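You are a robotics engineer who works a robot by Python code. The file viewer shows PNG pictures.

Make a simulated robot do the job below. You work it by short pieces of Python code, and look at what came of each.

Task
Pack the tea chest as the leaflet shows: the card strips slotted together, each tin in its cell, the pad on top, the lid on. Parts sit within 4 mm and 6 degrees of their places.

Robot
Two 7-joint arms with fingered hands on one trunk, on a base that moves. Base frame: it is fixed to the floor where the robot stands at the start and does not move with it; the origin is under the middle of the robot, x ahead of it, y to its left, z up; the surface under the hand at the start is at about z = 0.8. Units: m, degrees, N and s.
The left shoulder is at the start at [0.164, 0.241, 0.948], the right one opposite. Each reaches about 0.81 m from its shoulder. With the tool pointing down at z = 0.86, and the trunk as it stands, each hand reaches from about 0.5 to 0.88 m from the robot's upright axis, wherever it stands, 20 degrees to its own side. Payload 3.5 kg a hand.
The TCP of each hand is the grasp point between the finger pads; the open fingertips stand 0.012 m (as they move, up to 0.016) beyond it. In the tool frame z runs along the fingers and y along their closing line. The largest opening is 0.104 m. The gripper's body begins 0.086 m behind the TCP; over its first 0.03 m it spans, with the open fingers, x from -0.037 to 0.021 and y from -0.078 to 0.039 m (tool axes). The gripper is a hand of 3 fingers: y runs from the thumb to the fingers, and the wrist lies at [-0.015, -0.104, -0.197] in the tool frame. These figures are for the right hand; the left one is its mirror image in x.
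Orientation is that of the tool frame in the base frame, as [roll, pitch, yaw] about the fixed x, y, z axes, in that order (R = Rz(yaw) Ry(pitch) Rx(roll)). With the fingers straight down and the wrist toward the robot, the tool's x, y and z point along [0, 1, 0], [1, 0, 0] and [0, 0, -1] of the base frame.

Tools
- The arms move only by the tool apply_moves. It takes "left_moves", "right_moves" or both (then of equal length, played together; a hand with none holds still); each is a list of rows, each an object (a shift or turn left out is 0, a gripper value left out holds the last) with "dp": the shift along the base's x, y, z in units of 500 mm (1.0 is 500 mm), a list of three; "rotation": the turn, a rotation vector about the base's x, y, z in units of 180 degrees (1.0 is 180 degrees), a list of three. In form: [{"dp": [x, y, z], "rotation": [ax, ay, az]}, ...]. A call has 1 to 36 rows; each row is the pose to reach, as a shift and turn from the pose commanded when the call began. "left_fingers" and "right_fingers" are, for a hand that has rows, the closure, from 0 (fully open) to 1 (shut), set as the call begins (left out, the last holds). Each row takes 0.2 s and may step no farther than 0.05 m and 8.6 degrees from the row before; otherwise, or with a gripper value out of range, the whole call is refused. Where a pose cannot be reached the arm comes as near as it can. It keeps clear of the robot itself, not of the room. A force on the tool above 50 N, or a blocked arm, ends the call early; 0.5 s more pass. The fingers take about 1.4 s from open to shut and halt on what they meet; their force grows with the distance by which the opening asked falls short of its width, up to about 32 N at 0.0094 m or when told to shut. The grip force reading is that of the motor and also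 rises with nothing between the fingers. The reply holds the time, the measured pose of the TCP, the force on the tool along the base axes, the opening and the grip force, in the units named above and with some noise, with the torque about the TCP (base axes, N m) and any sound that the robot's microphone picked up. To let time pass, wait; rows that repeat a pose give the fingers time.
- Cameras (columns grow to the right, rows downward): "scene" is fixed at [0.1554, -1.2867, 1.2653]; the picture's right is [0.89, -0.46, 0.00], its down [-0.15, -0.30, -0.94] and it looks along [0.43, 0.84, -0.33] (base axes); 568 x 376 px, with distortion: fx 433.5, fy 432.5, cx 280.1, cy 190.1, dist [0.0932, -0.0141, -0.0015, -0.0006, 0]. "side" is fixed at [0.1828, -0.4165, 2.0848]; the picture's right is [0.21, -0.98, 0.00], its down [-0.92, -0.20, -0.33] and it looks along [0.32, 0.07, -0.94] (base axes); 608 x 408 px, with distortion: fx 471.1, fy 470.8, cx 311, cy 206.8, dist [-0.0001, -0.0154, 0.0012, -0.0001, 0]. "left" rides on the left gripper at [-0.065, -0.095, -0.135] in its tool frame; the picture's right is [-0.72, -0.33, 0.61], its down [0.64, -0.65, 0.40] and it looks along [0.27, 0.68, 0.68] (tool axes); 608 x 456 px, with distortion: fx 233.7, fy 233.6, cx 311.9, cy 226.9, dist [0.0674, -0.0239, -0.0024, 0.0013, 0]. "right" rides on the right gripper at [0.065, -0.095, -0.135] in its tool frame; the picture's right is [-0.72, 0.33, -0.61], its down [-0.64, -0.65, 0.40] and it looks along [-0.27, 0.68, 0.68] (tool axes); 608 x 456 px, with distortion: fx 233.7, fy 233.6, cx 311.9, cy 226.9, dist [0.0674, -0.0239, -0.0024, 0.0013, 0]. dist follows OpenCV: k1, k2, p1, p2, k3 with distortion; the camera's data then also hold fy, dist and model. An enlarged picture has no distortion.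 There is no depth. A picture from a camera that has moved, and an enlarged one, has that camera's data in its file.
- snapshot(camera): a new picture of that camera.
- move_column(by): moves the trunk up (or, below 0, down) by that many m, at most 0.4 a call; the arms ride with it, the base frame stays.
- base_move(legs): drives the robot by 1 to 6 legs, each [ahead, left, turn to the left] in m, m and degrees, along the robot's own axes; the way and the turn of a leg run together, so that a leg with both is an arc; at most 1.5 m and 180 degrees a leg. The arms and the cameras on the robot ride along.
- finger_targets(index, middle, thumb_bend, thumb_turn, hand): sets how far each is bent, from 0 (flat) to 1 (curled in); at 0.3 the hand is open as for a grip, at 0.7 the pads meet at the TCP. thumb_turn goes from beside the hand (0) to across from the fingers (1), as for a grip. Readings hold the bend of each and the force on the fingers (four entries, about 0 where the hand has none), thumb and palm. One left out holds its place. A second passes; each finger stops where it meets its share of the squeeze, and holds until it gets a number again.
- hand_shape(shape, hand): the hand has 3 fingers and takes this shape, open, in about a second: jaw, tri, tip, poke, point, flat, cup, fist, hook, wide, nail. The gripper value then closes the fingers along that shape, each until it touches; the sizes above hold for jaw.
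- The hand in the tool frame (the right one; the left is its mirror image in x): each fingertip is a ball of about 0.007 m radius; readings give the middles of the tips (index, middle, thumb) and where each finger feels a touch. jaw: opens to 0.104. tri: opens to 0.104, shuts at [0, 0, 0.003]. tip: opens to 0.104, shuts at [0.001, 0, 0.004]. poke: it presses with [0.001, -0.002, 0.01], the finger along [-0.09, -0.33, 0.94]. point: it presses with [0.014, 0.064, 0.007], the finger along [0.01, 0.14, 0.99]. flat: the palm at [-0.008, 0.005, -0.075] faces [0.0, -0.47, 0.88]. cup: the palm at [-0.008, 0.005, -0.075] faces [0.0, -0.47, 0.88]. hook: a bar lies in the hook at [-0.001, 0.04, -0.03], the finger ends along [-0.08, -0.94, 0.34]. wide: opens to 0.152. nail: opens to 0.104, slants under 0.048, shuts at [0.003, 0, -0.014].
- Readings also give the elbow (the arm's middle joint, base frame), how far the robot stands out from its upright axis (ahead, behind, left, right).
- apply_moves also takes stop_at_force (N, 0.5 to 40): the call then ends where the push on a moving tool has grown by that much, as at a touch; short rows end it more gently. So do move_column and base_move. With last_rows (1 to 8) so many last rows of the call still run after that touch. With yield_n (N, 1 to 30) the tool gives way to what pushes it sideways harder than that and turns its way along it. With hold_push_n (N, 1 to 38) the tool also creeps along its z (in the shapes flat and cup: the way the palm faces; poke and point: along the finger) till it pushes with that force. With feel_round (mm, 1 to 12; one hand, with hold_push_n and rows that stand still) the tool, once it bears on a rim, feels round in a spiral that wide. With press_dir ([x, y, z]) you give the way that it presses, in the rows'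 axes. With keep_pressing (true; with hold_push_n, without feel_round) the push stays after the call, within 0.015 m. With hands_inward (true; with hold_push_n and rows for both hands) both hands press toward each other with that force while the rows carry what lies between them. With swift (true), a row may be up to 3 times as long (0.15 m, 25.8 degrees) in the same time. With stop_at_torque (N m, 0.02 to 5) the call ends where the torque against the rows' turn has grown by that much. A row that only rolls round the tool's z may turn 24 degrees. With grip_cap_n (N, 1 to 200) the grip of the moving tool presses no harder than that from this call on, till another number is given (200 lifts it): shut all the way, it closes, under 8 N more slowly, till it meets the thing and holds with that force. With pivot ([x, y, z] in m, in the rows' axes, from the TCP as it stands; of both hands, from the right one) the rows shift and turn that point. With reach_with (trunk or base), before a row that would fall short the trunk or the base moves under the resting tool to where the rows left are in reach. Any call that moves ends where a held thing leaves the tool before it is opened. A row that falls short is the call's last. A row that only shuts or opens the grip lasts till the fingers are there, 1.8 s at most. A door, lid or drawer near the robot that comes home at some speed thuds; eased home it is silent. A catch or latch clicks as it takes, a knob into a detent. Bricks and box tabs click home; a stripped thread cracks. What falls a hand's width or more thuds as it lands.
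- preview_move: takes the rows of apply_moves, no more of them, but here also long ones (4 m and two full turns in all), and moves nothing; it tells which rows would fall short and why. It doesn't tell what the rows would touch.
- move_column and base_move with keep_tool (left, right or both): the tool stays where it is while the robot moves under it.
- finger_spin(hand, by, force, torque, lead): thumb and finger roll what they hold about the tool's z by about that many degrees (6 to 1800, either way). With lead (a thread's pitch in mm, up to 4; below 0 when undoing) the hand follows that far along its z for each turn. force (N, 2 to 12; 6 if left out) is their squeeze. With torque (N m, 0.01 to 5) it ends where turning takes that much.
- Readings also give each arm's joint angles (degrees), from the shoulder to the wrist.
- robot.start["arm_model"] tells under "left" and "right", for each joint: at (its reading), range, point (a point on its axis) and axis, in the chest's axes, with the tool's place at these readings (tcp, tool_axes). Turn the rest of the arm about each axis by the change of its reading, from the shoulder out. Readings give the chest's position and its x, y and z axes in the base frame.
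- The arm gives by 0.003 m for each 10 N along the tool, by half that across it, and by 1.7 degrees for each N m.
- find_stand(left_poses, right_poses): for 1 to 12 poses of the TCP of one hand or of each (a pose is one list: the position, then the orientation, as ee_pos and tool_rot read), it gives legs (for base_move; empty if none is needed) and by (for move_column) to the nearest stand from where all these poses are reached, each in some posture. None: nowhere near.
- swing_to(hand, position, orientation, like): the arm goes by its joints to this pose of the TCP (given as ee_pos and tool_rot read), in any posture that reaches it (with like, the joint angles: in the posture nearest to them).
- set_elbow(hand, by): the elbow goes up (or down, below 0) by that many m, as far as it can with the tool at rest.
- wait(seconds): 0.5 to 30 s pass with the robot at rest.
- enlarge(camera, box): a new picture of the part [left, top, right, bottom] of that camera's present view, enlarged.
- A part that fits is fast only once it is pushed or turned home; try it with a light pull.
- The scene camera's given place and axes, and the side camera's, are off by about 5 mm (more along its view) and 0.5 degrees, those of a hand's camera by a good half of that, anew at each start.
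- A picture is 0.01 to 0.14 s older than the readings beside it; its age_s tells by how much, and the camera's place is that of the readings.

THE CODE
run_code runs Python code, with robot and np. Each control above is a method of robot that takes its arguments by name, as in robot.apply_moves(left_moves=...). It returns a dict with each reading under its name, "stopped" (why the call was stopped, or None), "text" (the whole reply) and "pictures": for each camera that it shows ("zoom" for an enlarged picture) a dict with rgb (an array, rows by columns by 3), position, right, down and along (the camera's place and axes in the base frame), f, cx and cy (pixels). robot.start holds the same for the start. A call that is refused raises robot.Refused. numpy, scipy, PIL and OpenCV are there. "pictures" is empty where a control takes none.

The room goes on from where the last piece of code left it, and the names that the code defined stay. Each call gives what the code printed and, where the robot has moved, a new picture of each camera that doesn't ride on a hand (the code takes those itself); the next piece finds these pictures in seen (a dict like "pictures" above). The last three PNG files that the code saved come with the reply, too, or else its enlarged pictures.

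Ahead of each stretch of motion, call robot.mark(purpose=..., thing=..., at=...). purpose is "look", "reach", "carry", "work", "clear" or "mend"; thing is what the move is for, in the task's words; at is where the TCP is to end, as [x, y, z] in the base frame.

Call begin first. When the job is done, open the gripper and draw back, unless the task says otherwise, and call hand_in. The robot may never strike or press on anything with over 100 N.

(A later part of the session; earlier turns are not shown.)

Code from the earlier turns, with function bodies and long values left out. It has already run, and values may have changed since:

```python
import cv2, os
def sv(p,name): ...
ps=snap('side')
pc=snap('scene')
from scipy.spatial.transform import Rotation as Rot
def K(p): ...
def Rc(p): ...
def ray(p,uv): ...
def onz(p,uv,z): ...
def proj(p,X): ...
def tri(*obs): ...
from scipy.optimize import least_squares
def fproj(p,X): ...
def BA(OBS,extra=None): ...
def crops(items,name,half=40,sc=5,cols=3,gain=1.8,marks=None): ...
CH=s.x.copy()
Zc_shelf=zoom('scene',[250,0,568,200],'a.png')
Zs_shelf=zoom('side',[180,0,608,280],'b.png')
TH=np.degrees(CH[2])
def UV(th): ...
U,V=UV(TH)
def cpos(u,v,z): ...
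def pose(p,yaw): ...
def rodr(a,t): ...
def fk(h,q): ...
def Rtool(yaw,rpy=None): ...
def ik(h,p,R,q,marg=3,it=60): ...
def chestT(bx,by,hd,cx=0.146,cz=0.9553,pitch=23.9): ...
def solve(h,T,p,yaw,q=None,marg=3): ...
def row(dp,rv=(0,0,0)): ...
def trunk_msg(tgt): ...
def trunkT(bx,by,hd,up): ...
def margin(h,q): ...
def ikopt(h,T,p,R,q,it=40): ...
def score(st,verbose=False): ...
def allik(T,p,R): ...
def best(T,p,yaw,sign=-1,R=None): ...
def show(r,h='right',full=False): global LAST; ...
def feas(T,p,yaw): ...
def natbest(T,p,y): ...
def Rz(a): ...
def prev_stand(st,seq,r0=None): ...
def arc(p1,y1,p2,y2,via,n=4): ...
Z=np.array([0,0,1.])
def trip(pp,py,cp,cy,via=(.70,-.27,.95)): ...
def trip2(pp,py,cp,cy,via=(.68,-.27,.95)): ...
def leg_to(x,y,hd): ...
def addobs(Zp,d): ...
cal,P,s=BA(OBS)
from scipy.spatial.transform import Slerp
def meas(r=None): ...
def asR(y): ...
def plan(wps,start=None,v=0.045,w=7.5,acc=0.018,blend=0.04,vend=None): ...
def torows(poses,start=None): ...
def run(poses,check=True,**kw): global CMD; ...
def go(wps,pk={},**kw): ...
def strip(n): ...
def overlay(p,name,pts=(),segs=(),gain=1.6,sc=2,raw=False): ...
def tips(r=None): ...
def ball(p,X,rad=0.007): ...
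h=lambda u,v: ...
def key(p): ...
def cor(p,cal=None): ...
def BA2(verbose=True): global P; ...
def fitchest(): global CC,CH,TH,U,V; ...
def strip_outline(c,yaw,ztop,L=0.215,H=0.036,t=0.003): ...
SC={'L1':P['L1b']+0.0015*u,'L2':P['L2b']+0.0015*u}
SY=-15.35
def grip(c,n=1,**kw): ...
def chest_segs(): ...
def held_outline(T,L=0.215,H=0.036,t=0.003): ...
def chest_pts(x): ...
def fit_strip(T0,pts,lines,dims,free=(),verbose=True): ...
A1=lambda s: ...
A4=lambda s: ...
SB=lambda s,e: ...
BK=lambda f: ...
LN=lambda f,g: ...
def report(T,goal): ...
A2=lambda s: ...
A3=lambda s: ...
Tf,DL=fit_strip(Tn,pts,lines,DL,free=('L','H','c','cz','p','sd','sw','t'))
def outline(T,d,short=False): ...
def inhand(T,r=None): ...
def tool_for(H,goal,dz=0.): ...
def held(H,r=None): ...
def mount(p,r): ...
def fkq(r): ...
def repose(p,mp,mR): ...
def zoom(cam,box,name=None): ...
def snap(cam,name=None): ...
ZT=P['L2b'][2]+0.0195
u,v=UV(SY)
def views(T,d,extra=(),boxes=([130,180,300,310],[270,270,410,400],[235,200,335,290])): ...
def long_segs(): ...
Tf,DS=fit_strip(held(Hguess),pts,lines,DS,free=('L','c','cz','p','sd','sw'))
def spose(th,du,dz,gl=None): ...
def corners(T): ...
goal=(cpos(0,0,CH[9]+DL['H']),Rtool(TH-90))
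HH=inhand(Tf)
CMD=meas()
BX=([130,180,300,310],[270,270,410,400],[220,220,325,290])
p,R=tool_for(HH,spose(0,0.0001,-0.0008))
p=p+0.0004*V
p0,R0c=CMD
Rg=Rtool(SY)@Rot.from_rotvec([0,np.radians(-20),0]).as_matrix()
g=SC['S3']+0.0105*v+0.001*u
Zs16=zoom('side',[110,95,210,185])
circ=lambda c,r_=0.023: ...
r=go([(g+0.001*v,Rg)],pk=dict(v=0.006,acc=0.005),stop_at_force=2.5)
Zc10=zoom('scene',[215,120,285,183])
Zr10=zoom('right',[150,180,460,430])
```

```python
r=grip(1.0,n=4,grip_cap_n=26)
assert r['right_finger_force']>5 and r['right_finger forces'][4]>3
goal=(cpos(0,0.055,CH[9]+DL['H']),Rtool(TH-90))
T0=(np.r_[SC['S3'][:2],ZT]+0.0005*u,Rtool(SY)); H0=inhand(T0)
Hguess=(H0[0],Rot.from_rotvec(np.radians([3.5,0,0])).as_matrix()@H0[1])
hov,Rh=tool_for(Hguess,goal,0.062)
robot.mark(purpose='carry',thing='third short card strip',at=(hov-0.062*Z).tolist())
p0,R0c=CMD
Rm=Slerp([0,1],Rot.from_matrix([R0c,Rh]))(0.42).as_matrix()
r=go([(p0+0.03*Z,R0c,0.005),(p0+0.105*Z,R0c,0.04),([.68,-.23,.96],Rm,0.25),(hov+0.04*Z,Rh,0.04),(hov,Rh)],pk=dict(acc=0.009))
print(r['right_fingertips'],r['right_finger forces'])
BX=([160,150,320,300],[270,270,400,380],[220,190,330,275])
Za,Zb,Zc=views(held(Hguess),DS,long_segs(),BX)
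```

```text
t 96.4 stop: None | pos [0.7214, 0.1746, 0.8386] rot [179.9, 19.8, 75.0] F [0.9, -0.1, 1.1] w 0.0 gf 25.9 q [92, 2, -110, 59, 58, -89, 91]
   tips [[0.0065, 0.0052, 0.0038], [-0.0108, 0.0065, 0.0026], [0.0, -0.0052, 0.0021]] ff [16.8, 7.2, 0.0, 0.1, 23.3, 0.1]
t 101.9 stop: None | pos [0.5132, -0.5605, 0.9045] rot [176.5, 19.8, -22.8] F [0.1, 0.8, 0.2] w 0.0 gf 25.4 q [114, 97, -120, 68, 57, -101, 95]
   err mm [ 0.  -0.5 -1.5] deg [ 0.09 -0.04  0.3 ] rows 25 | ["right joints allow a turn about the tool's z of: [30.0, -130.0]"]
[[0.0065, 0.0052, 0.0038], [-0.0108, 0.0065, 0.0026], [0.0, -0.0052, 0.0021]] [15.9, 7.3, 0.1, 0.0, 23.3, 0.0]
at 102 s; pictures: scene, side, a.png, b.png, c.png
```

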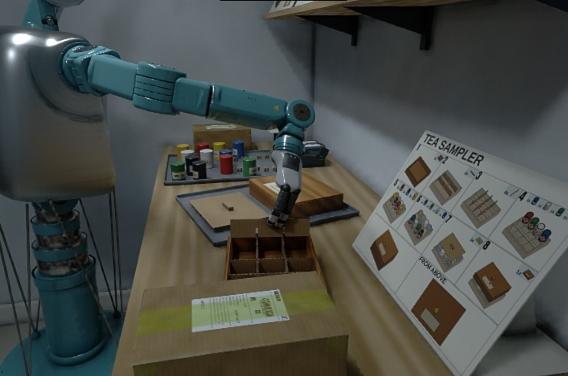

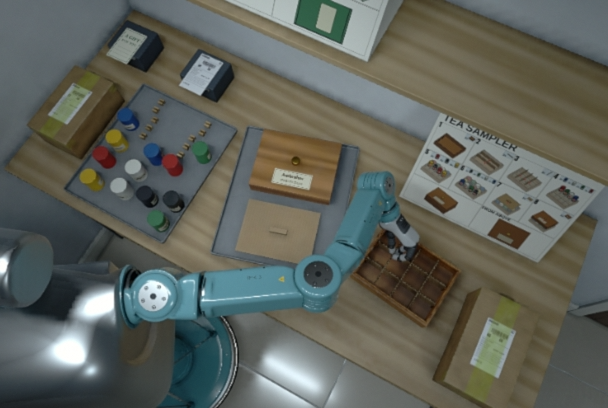

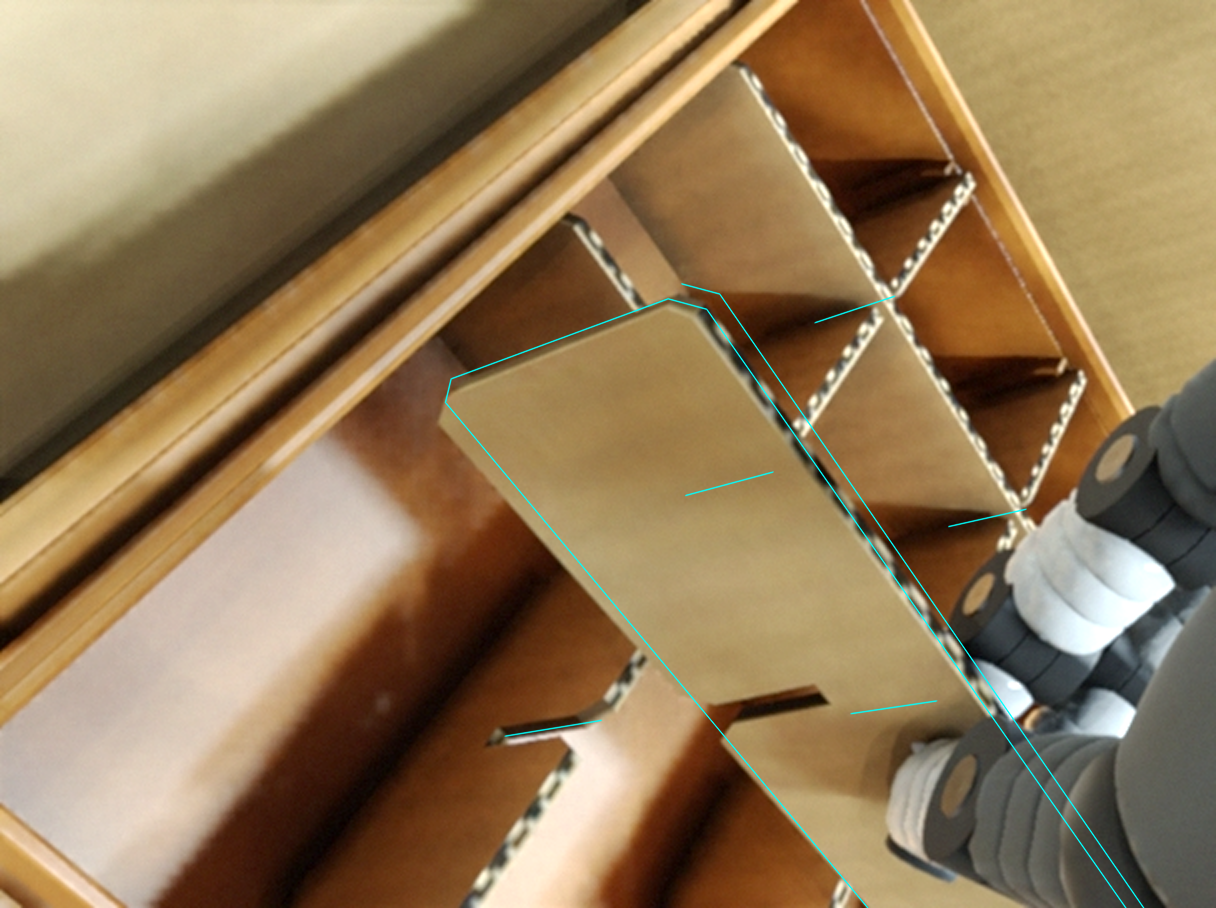

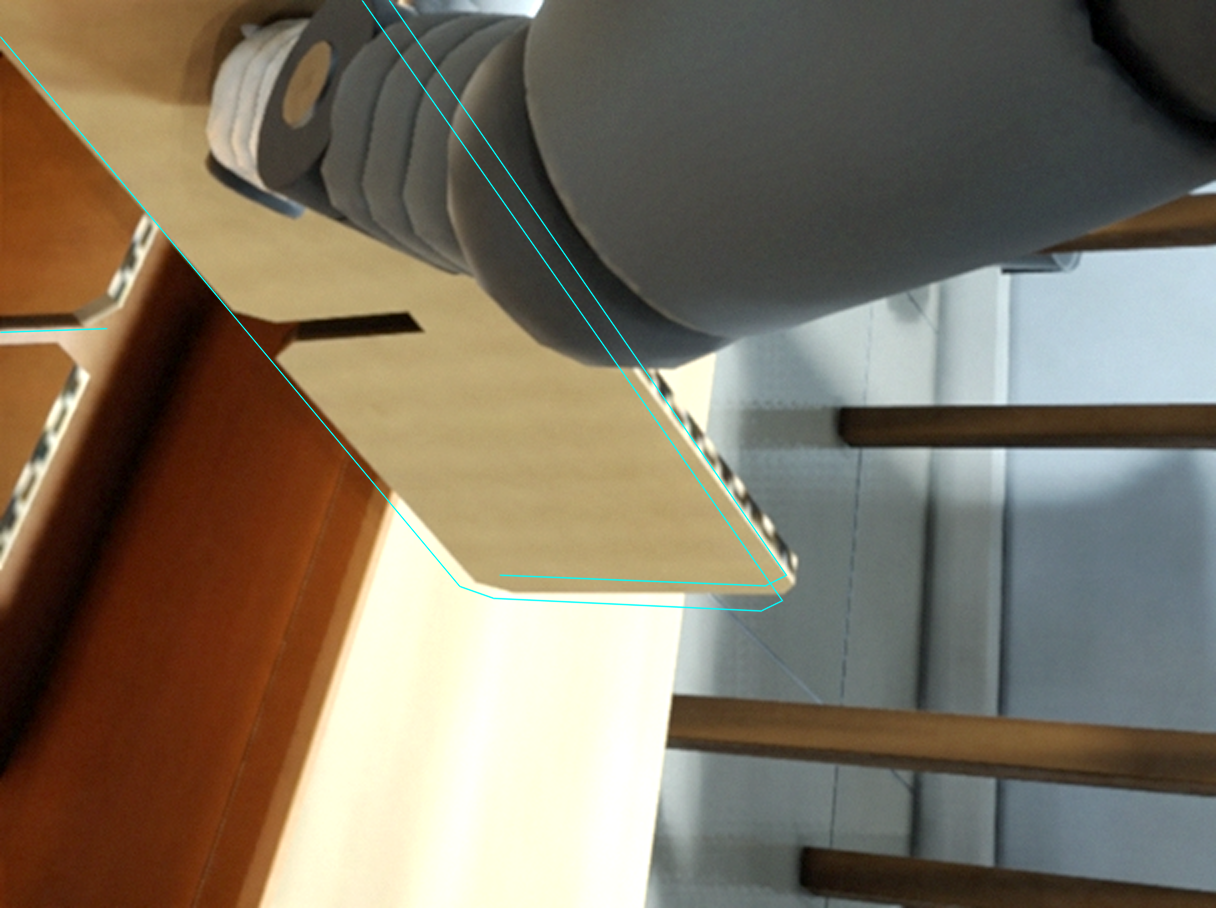

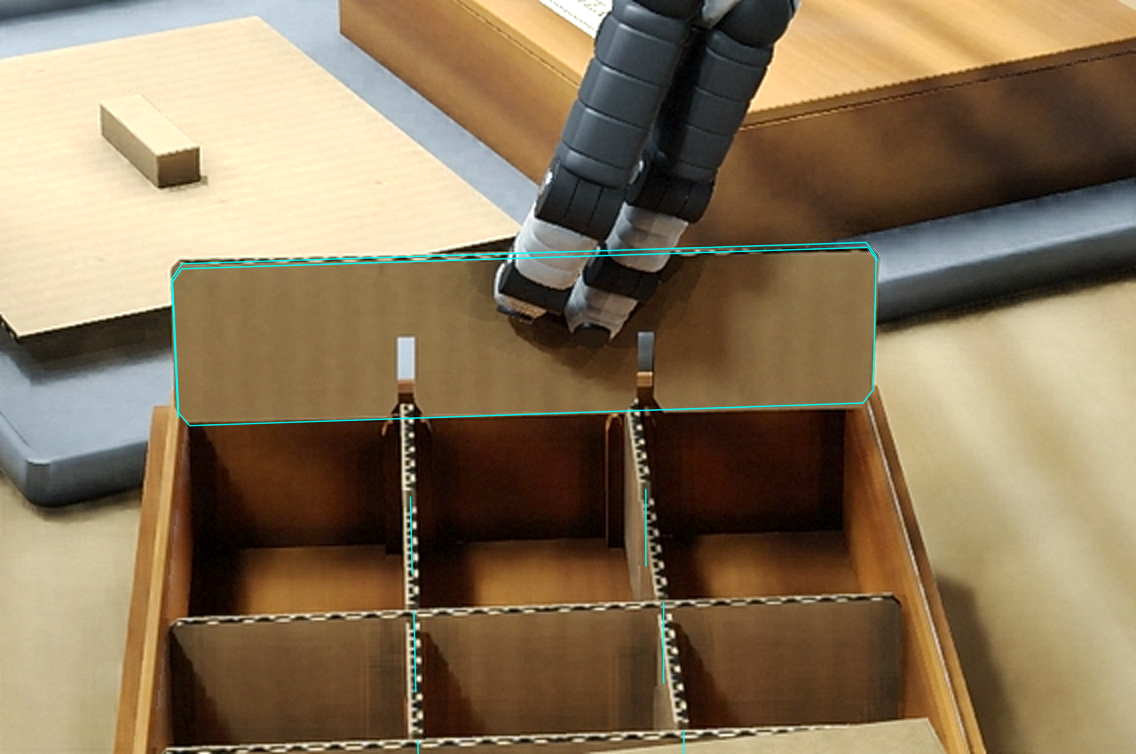

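```python
DS['L']=0.1618
pts=[(Za,h(693,317),A1(1)),(Za,h(666,305),A2(1)),(Za,h(445,397),A3(1)),(Za,h(440,424),A4(1)),(Za,h(816,684),SB(1,1)),(Za,h(831,704),SB(1,-1)),
 (Zb,h(796,581),A1(-1)),(Zb,h(785,593),A2(-1)),(Zb,h(510,592),A3(-1)),(Zb,h(476,582),A4(-1)),(Zb,h(411,312),SB(-1,1)),(Zb,h(426,332),SB(-1,-1)),
 (Zc,h(181,266),BK(A1(-1))),(Zc,h(868,253),BK(A1(1))),(Zc,h(638,332),BK(SB(1,-1))),(Zc,h(654,332),BK(SB(1,1))),(Zc,h(398,337),BK(SB(-1,-1))),(Zc,h(414,337),BK(SB(-1,1))),(Zc,h(186,422),BK(A4(-1))),(Zc,h(863,407),BK(A4(1)))]
Tf,_=fit_strip(held(Hguess),pts,[],DS); report(Tf,goal); corners(Tf)
Th,_=fit_strip(Tf,pts[:12],[],DS,verbose=False); report(Th,goal)
HH=inhand(Tf); CMD=meas(); print(HH[0],np.degrees(Rot.from_matrix(HH[1]).as_rotvec()))
seq=[spose(0,0,0.0575),spose(0,0,0.0535),spose(0,0,0.0495),spose(0,0,0.046),spose(0,0,0.0445)]
r=run([tool_for(HH,T) for T in seq])
print(r['right_torque'],LAST['right_fingertips'],LAST['right_finger forces'])
report(held(HH),goal)
BX=([160,150,320,300],[270,270,400,380],[220,210,325,280])
Za,Zb,Zc=views(seq[-1],DS,long_segs(),BX)
```

```text
res [3.5, -1.0, -2.8, 0.4, -2.7, -1.3, -2.9, -2.7, -0.1, 0.4, 0.7, 0.4, 2.8, 0.5, -2.3, 0.1, 1.0, 0.5, 0.9, 0.4, -0.9, -1.1, 0.3, -0.6, -1.0, -0.1, -0.5, -3.6, -0.7, 0.3, -0.8, 0.1, -0.1, 1.5, -0.1, 1.3, -0.8, 2.1, -1.0, -1.5]
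{'L': 0.1618, 'H': 0.0407, 'c': 0.0024, 'p': 0.0275, 'sd': 0.0204, 'sw': 0.0037, 't': 0.0028, 'cz': 0.0034}
offset in goal axes (x along, y across, z down) mm [  0.07   1.12 -61.24] rot [ 1.98 -0.7  -1.54]
back A2 [ 80.9  56.2 907.2]; back A3 [ 80.5  57.4 873.3]; back A4 [ 78.   57.4 869.9]; front A2 [-80.8  51.8 909.1]; front A3 [-81.3  53.  875.2]; front A4 [-78.9  53.1 871.8]; slot b [ 27.1  55.9 874.5]; slot f [-27.9  54.4 875.2]; 
offset in goal axes (x along, y across, z down) mm [ -0.68   1.92 -60.41] rot [ 2.11 -0.8  -1.31]
[-0.0125  0.0004 -0.003 ] [ 5.2808 19.1425 -0.6112]
t 103.2 stop: None | pos [0.5132, -0.5613, 0.8899] rot [174.3, 18.8, -25.1] F [-0.1, 0.1, 0.3] w 0.0 gf 26.2 q [112, 96, -123, 67, 59, -98, 100]
   err mm [-0.3 -1.3  2. ] deg [-0.21 -0.21 -0.02] rows 5 | ["right joints allow a turn about the tool's z of: [30.0, -130.0]"]
[0.0, 0.03, 0.0] [[0.0065, 0.0052, 0.0038], [-0.0108, 0.0065, 0.0026], [0.0, -0.0052, 0.0021]] [16.0, 7.3, 0.1, 0.0, 23.3, 0.0]
offset in goal axes (x along, y across, z down) mm [  0.27   1.3  -46.45] rot [-0.11  0.28  0.02]
at 103 s; pictures: scene, side, a.png, b.png, c.png
```

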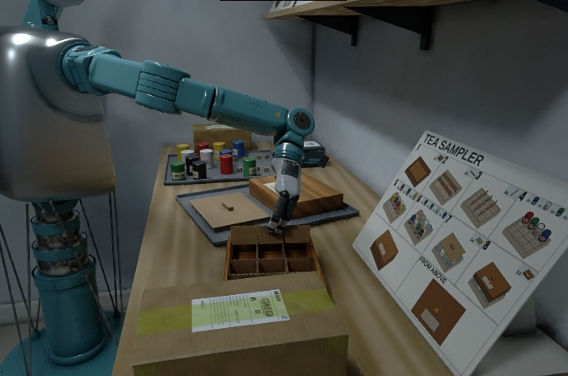

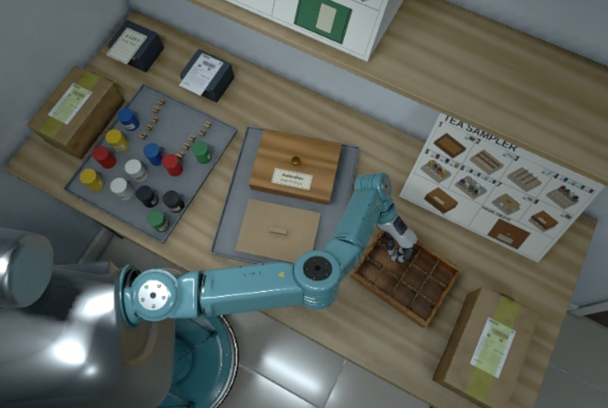

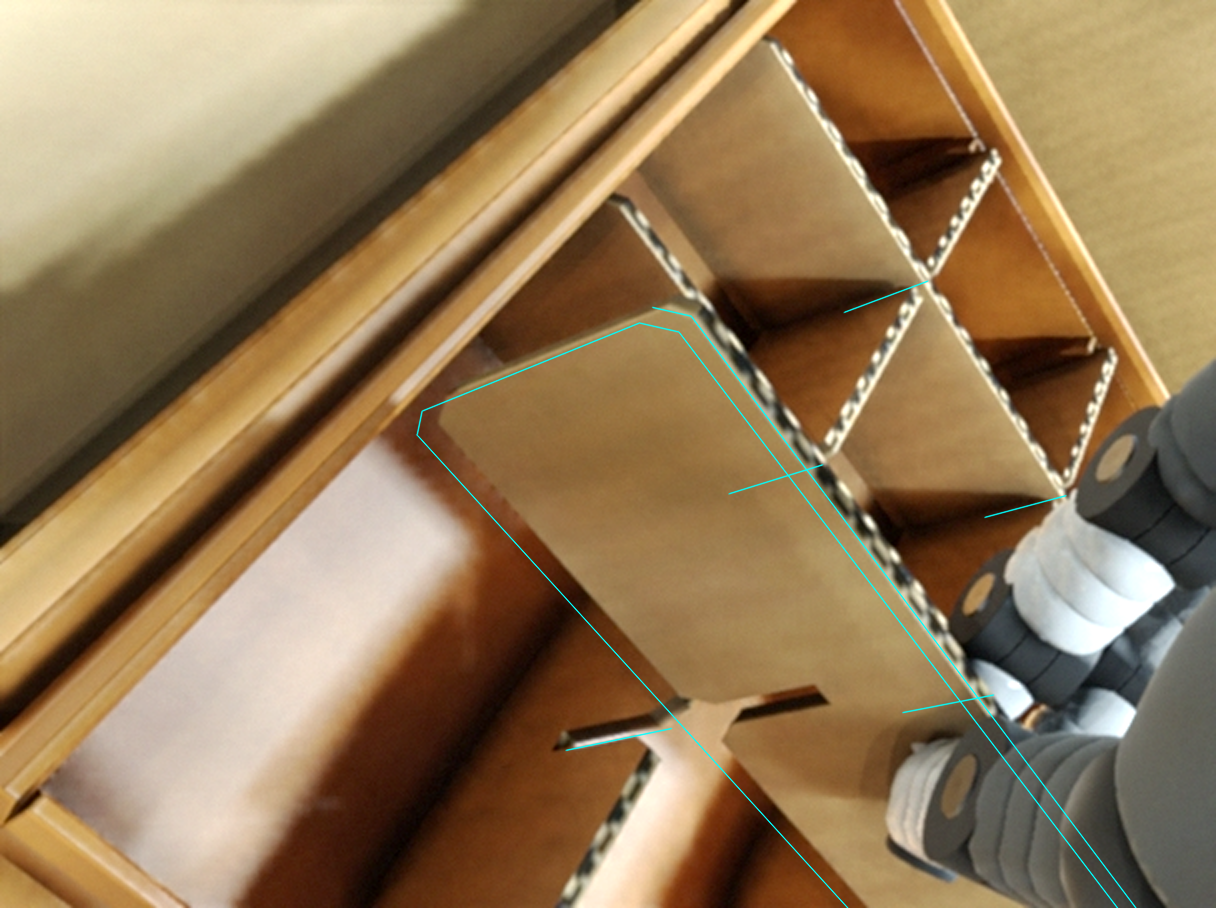

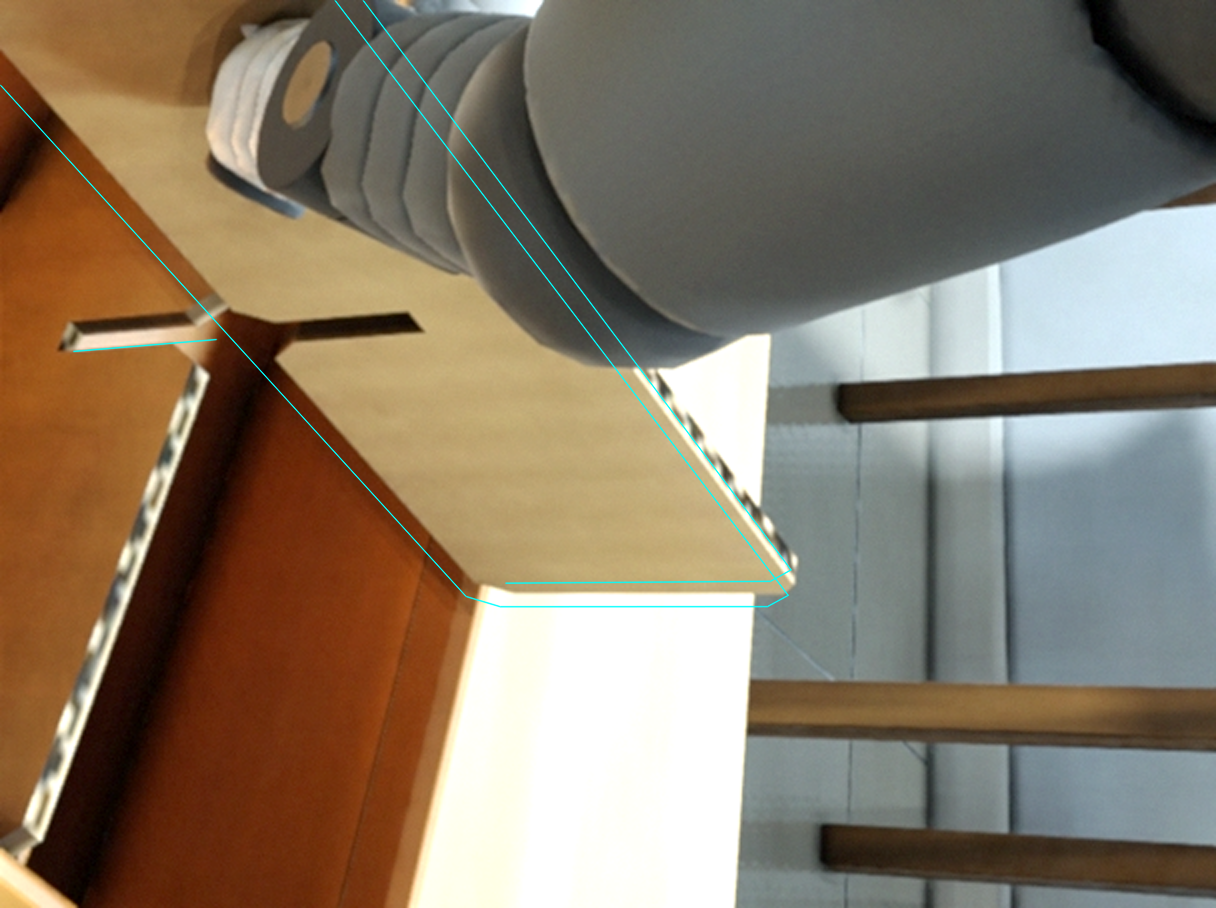

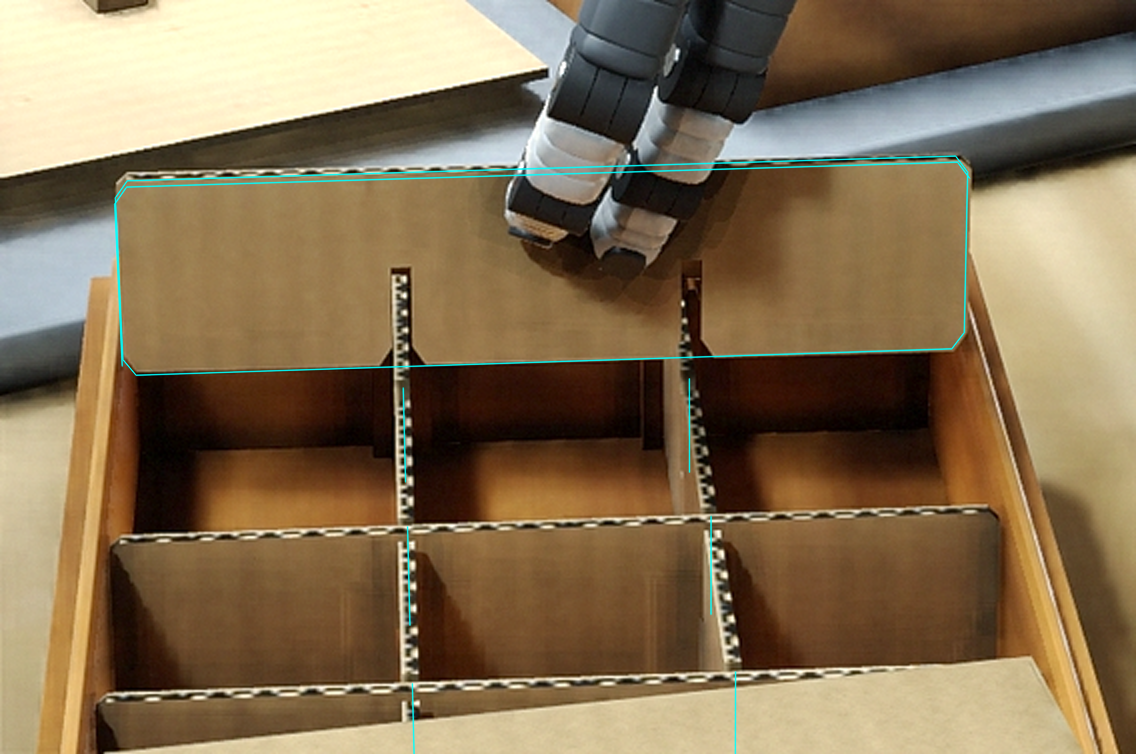

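```python
p,R=tool_for(HH,spose(0,-0.0003,0.0015)); p=p+0.0011*V
ps_=plan([(p+0.040*Z,R)],v=0.003,acc=0.003)
ps_+=plan([(p,R)],start=ps_[-1],v=0.004,acc=0.004,vend=0.002)
r=run(ps_,stop_at_force=4)
print(r['right_torque'],LAST['right_fingertips'],LAST['right_finger forces'])
report(held(HH),goal)
Za,Zb,Zc=views(goal,DS,long_segs(),BX)
```

```text
t 106.2 stop: None | pos [0.5147, -0.56, 0.847] rot [174.3, 18.8, -25.1] F [0.0, 0.1, 0.0] w 0.0 gf 25.9 q [105, 90, -130, 63, 68, -88, 104]
   err mm [ 1.1 -1.2  2.1] deg [-0.21 -0.21 -0.02] rows 13 | ["right joints allow a turn about the tool's z of: [30.0, -130.0]"]
[0.0, 0.05, 0.04] [[0.0065, 0.0052, 0.0038], [-0.0108, 0.0065, 0.0026], [0.0, -0.0052, 0.0021]] [16.3, 7.5, 0.0, 0.1, 23.4, 0.0]
offset in goal axes (x along, y across, z down) mm [ 1.12 -0.49 -3.55] rot [-0.11  0.28  0.02]
at 106 s; pictures: scene, side, a.png, b.png, c.png
```

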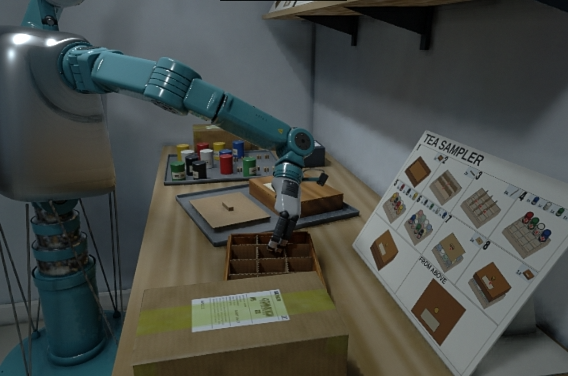

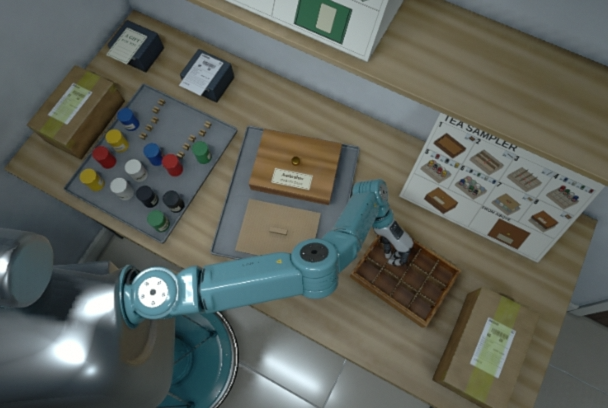

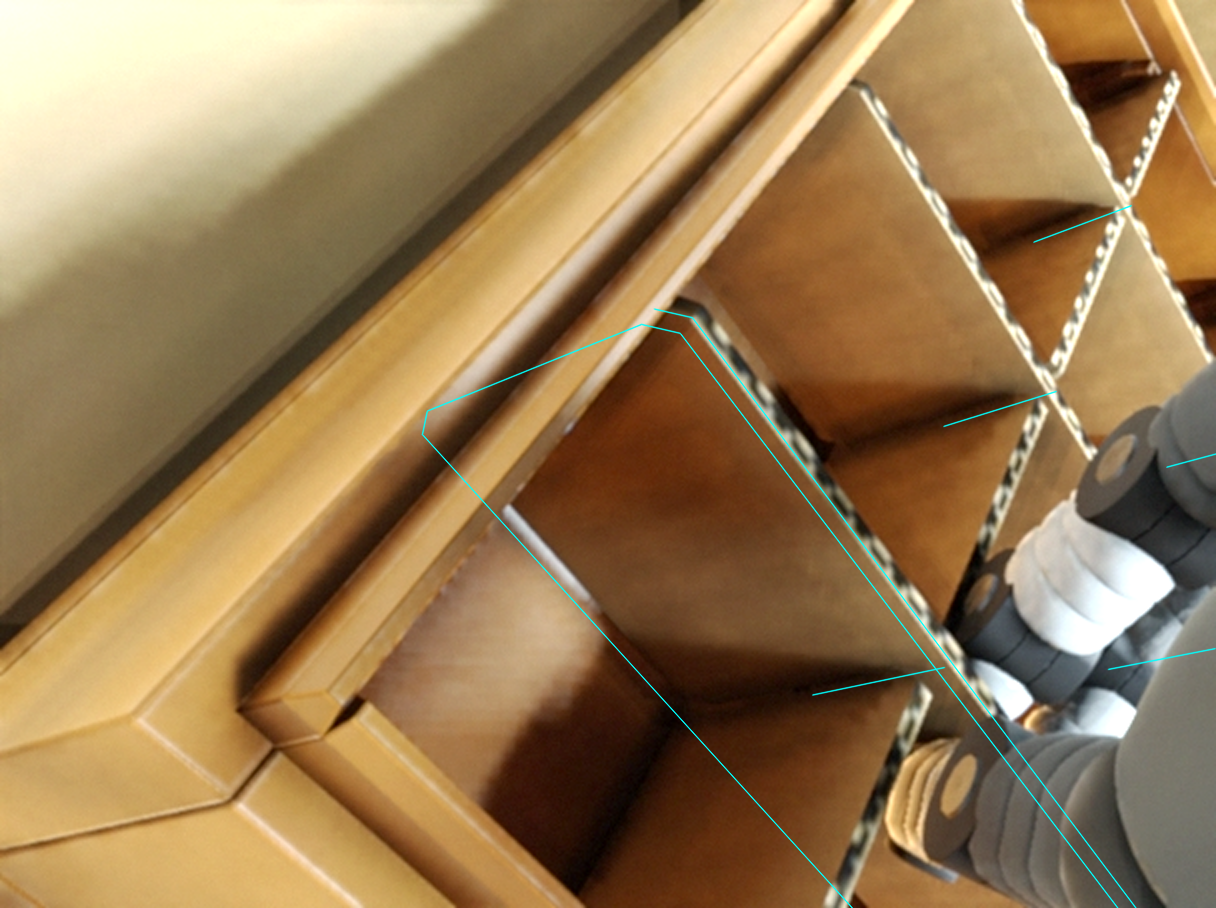

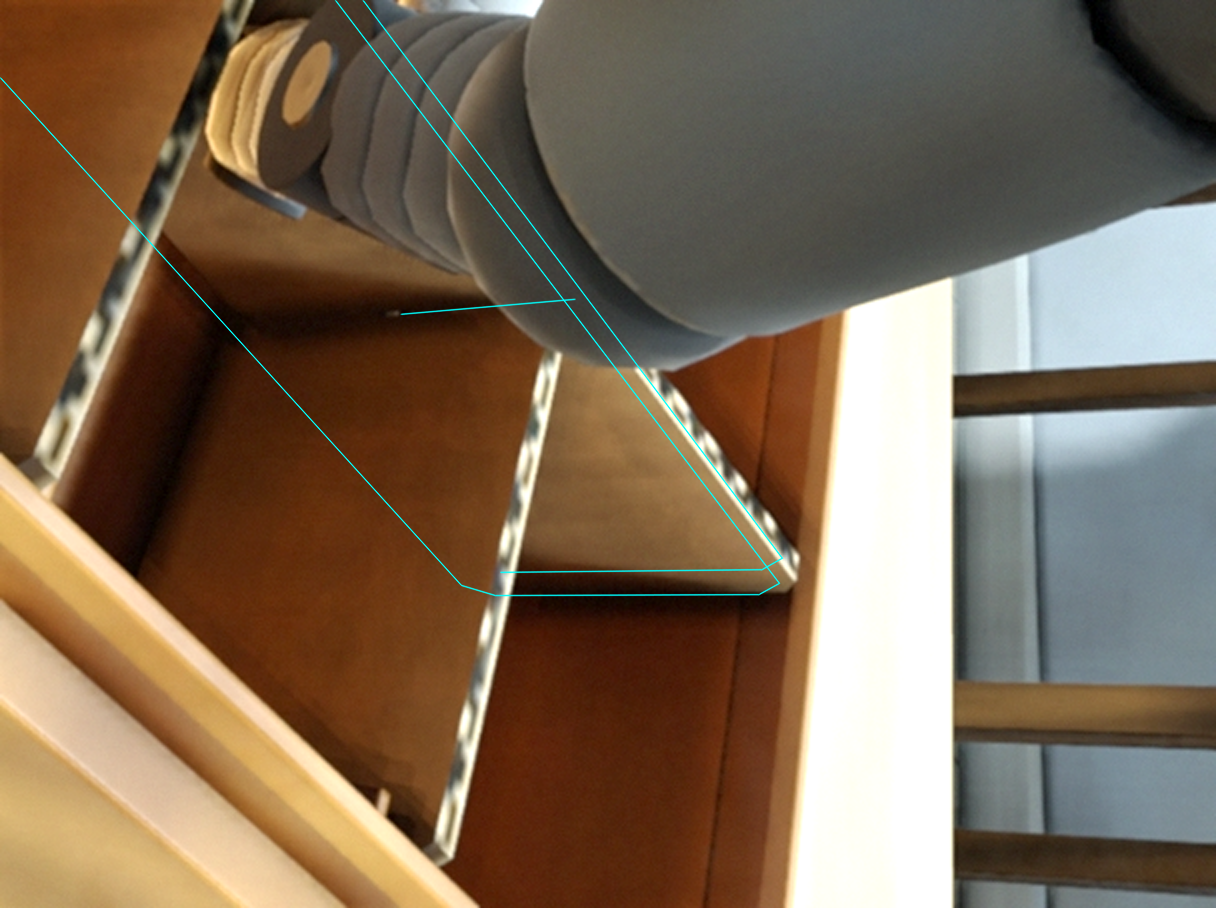

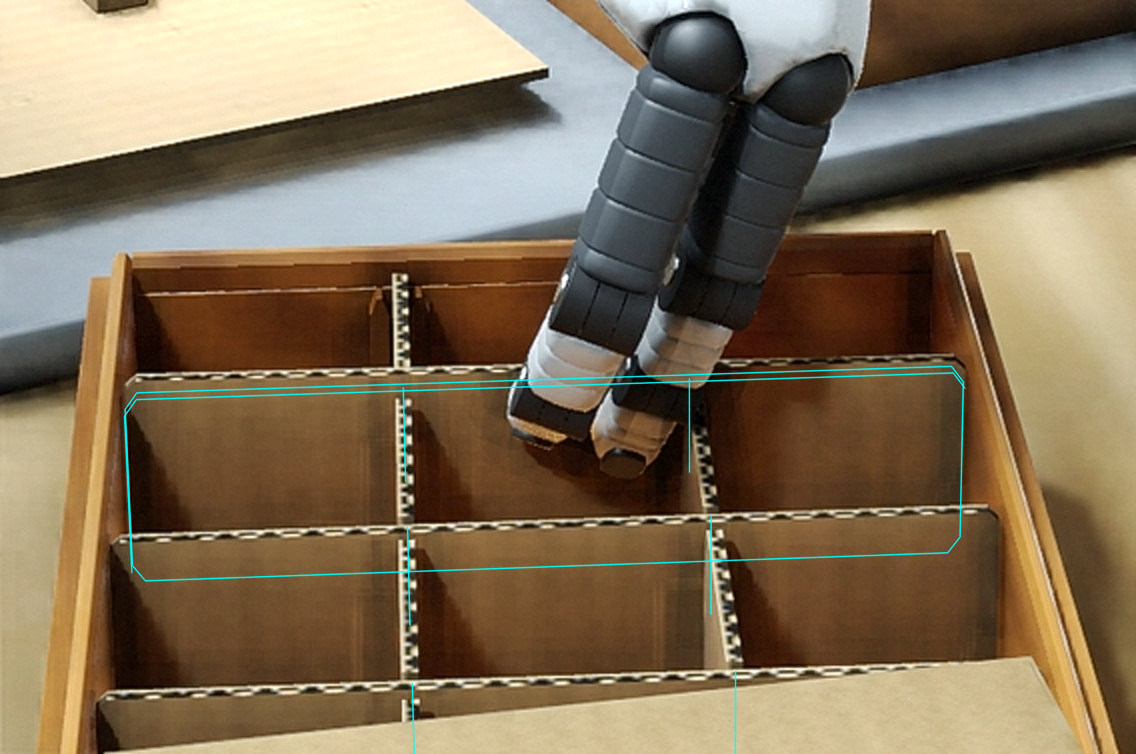

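```python
robot.mark(purpose='clear',thing='third short card strip',at=(CMD[0]+0.05*Z).tolist())
r=grip(0.87)
Zc=zoom('scene',BX[2]); overlay(Zc,'a.png',[],outline(goal,DS),gain=2)
# straightened leaflet from several sharp enlargements
q=cor(Zs_shelf); c00=onz(q,(311,283),.803); c10=onz(q,(507,377),.803); c01=tri((cor(Zc_shelf),(321,235)),(q,(371,160)))[0]
W,Hh=1500,1050
xx,yy=np.meshgrid(np.linspace(0,1,W),np.linspace(1,0,Hh)); X=c00+xx[...,None]*(c10-c00)+yy[...,None]*(c01-c00)
out=np.zeros((Hh,W,3),np.uint8)
for bx in ([395,165,495,230],[450,190,550,265],[405,120,505,185],[470,140,570,205],[510,160,608,225]):
    zz=zoom('side',bx); uvv=proj(cor(zz),X.reshape(-1,3)).reshape(Hh,W,2).astype(np.float32)
    im=cv2.remap(zz['rgb'],uvv[...,0],uvv[...,1],cv2.INTER_CUBIC); m=(uvv[...,0]>2)&(uvv[...,0]<604)&(uvv[...,1]>2)&(uvv[...,1]<405); out[m]=im[m]
sv(np.clip(out*1.5,0,255),'b.png')
```

```text
t 107.5 stop: None | pos [0.5148, -0.56, 0.8469] rot [174.3, 18.8, -25.1] F [-0.2, 0.1, 0.0] w 0.0159 gf 0.1 q [105, 90, -130, 63, 68, -88, 104]
   tips [[0.0065, 0.016, 0.0041], [-0.0098, 0.0136, 0.0047], [-0.0003, -0.014, 0.0034]] ff [0.0, 0.0, 0.0, 0.1, 0.0, 0.0]
at 108 s; pictures: scene, side, a.png, b.png
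```

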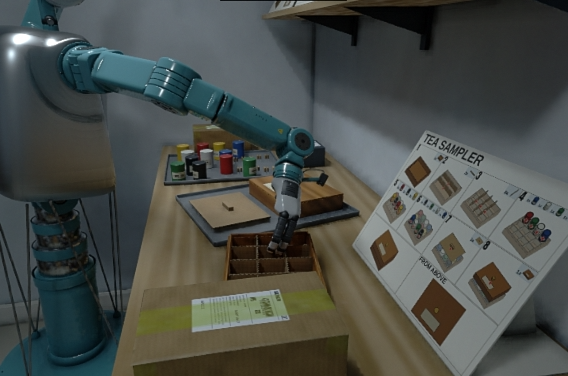

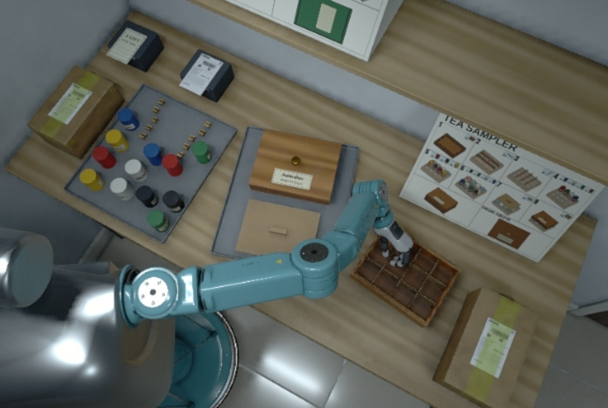

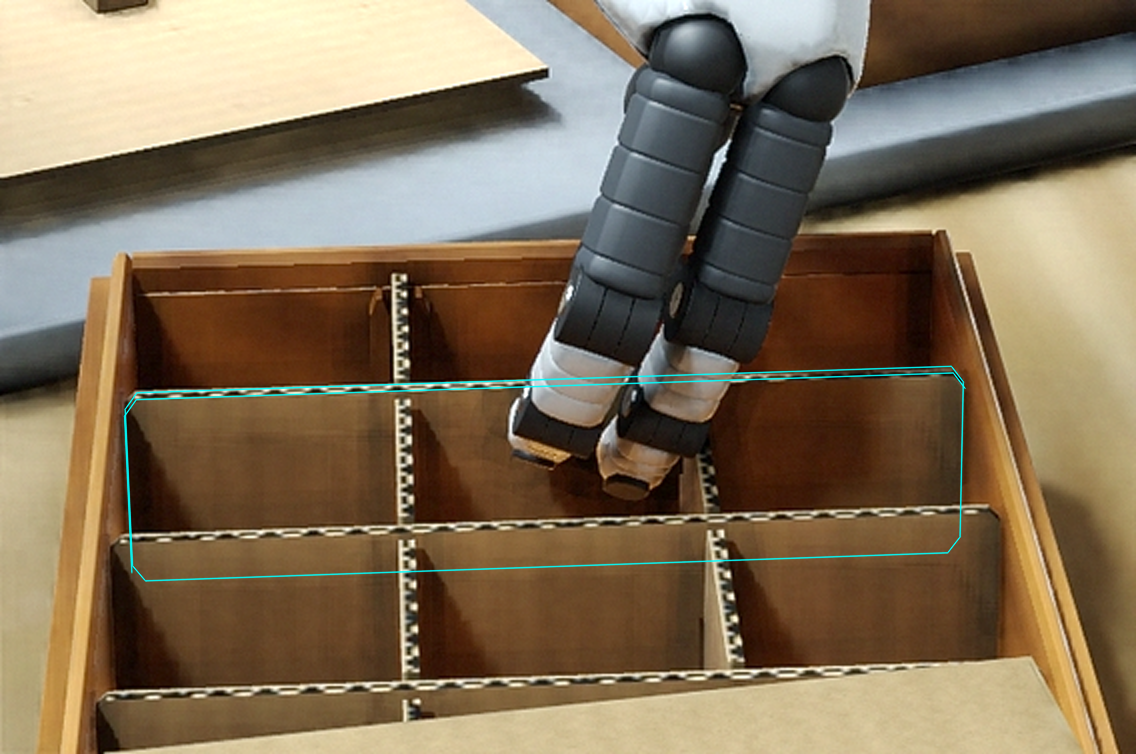

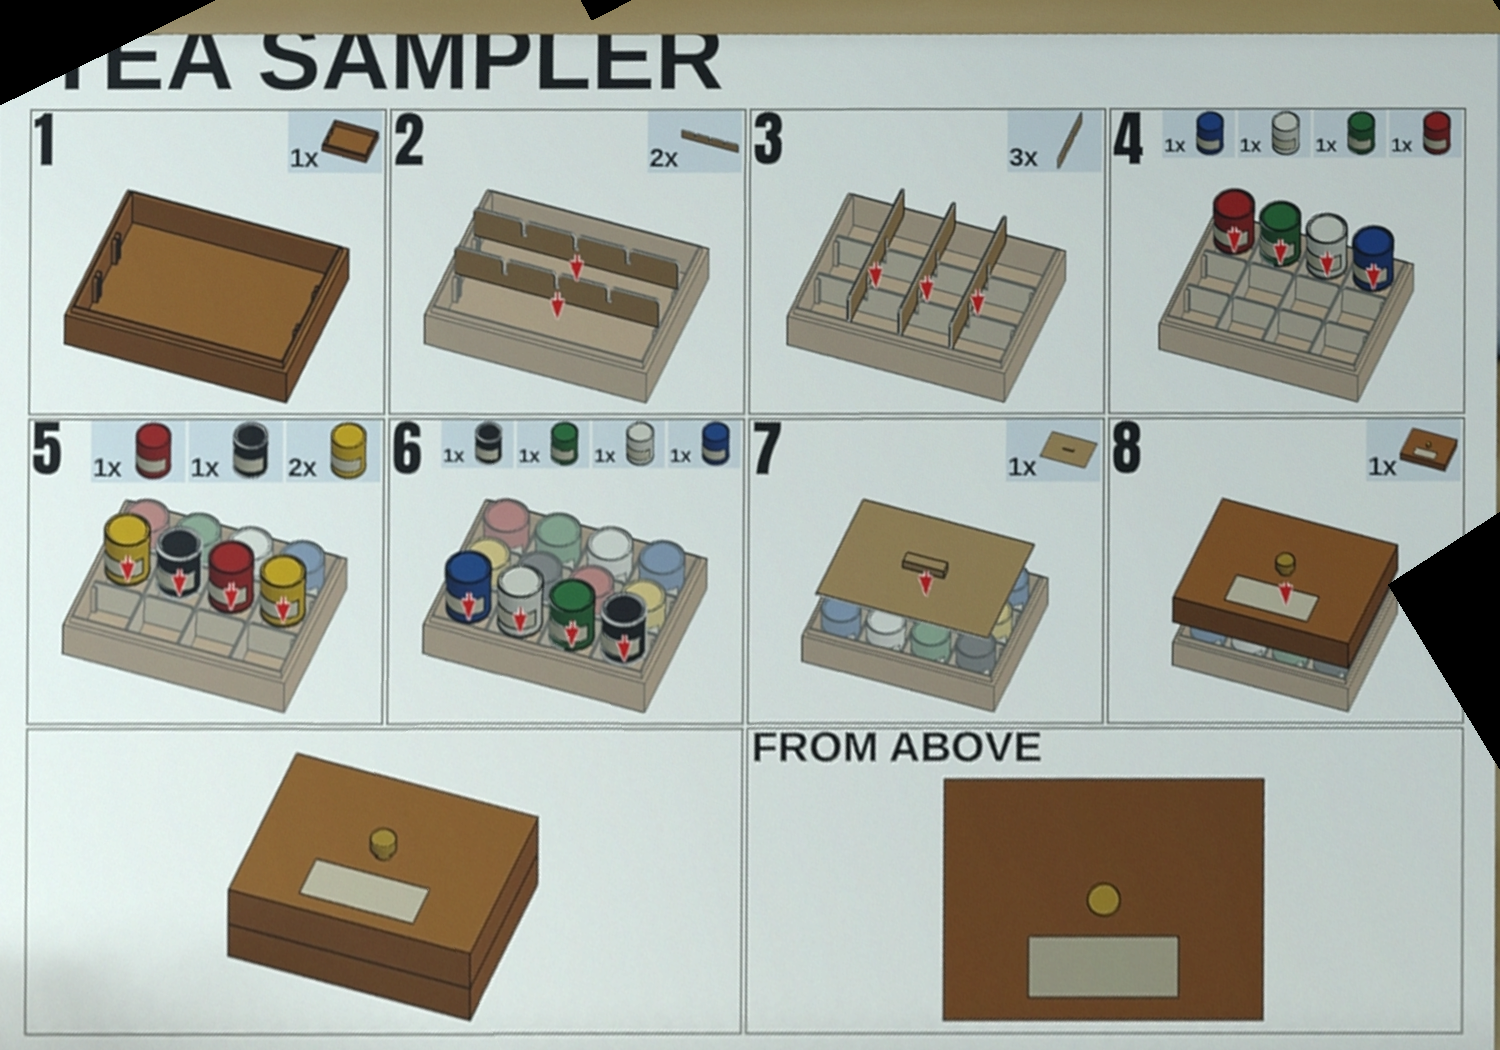

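```python
TN=['red_mid','red_far','green_far','green_near','white_far','white_near','blue_far','blue_mid','yellow_far','yellow_near','black_l','black_r']
def zoom_at(cam,X,half):
    base=ps if cam=='side' else pc
    u0,v0=proj(cor(base),X)[0]; return zoom(cam,[u0-half*1.5,v0-half,u0+half*1.5,v0+half])
def fit_circle(p,c,r=0.0228,z=None,arc=(0,360),win=0.0035,it=3):
    """snap a horizontal circle to the strongest colour edge"""
    q=cor(p); im=cv2.GaussianBlur(p['rgb'].astype(np.float32),(0,0),1.0); c=np.array(c,float)
    t=np.radians(np.linspace(*arc,90,endpoint=False)); D=np.c_[np.cos(t),np.sin(t),0*t]
    for k in range(it):
        rr=r+np.linspace(-win,win,41); X=c+rr[None,:,None]*D[:,None,:]
        uv=proj(q,X.reshape(-1,3)).reshape(len(t),-1,2).astype(np.float32); s=cv2.remap(im,uv[...,0],uv[...,1],cv2.INTER_LINEAR)
        gmag=np.linalg.norm(np.diff(s,axis=1),axis=2); j=gmag.argmax(1); w=np.sqrt(gmag.max(1)); re=(rr[j]+rr[j+1])/2
        pts_=c[:2]+re[:,None]*D[:,:2]
        s_=least_squares(lambda x:(np.linalg.norm(pts_-x,axis=1)-r)*w/w.mean(),c[:2],loss='cauchy',f_scale=0.0004); c[:2]=s_.x; win=max(0.0015,win*.6)
    return c,np.median(re)
ZS={n:zoom_at('side',P[n]-0.025*Z,20) for n in TN}; ZC={n:zoom_at('scene',P[n]-0.03*Z,16) for n in TN}
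TP={}
tiles=[]
for n in TN:
    c=np.r_[P[n][:2],0.8665]; c1,r1=fit_circle(ZS[n],c,arc=(-110,110)); TP[n]=c1; print(n,P[n],c1,round(r1,4))
    im=ZS[n]['rgb'].copy(); cv2.polylines(im,[(proj(cor(ZS[n]),np.array(circ(c1,0.0228)))*16).astype(np.int32)],True,(0,255,255),1,cv2.LINE_AA,4); tiles.append(cv2.resize(im[20:390,110:500],(300,285)))
sv(np.clip(np.vstack([np.hstack(tiles[i:i+4]) for i in (0,4,8)])*1.4,0,255),'a.png')
def unwrap(p,c,r=0.022):
    q=cor(p); a=np.radians(np.arange(-180,180,0.5)); zz=np.linspace(0.862,0.805,40)
    X=np.stack([c[0]+r*np.cos(a)[None]+0*zz[:,None],c[1]+r*np.sin(a)[None]+0*zz[:,None],zz[:,None]+0*a[None]],-1)
    uv=proj(q,X.reshape(-1,3)).reshape(len(zz),-1,2).astype(np.float32); im=cv2.remap(p['rgb'],uv[...,0],uv[...,1],cv2.INTER_CUBIC)
    d=q['position'][:2]-c[:2]; vis=(np.cos(a)*d[0]+np.sin(a)*d[1])/np.linalg.norm(d)>0.12; im[:,~vis]=0; return im
rows_=[]
for n in TN:
    blk=np.vstack([unwrap(ZS[n],TP[n]),unwrap(ZC[n],TP[n]),np.full((3,720,3),255,np.uint8)]); blk=np.clip(blk*1.6,0,255).astype(np.uint8)
    cv2.putText(blk,n,(560,20),0,.5,(0,255,255),1)
    for a_ in range(-180,180,30): cv2.putText(blk,str(a_),(2*(a_+180)+2,78),0,.3,(0,255,255),1); cv2.line(blk,(2*(a_+180),70),(2*(a_+180),80),(0,255,255),1)
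    rows_.append(blk)
sv(cv2.resize(np.vstack(rows_),None,fx=1.5,fy=1.1),'b.png')
```

```text
red_mid [0.6513 0.1014 0.8676] [0.6522 0.1026 0.8665] 0.0228
red_far [0.6362 0.3047 0.867 ] [0.6343 0.3068 0.8665] 0.0228
green_far [0.709  0.031  0.8659] [0.7091 0.0311 0.8665] 0.0228
green_near [0.4799 0.0881 0.8657] [0.48   0.0892 0.8665] 0.023
white_far [0.6128 0.199  0.8677] [0.6137 0.2004 0.8665] 0.0228
white_near [0.5501 0.2208 0.8662] [0.5505 0.2209 0.8665] 0.0228
blue_far [0.7682 0.2791 0.8667] [0.769  0.2806 0.8665] 0.0229
blue_mid [0.6724 0.1643 0.8676] [0.6741 0.1663 0.8665] 0.0229
yellow_far [0.692  0.2856 0.8681] [0.6938 0.2885 0.8665] 0.0228
yellow_near [0.5584 0.3138 0.8677] [0.5593 0.3158 0.8665] 0.0228
black_l [0.5431 0.1428 0.8661] [0.5433 0.1433 0.8665] 0.0228
black_r [0.5448 0.0648 0.8663] [0.5448 0.0656 0.8665] 0.0228
at 108 s; pictures: a.png, b.png
```

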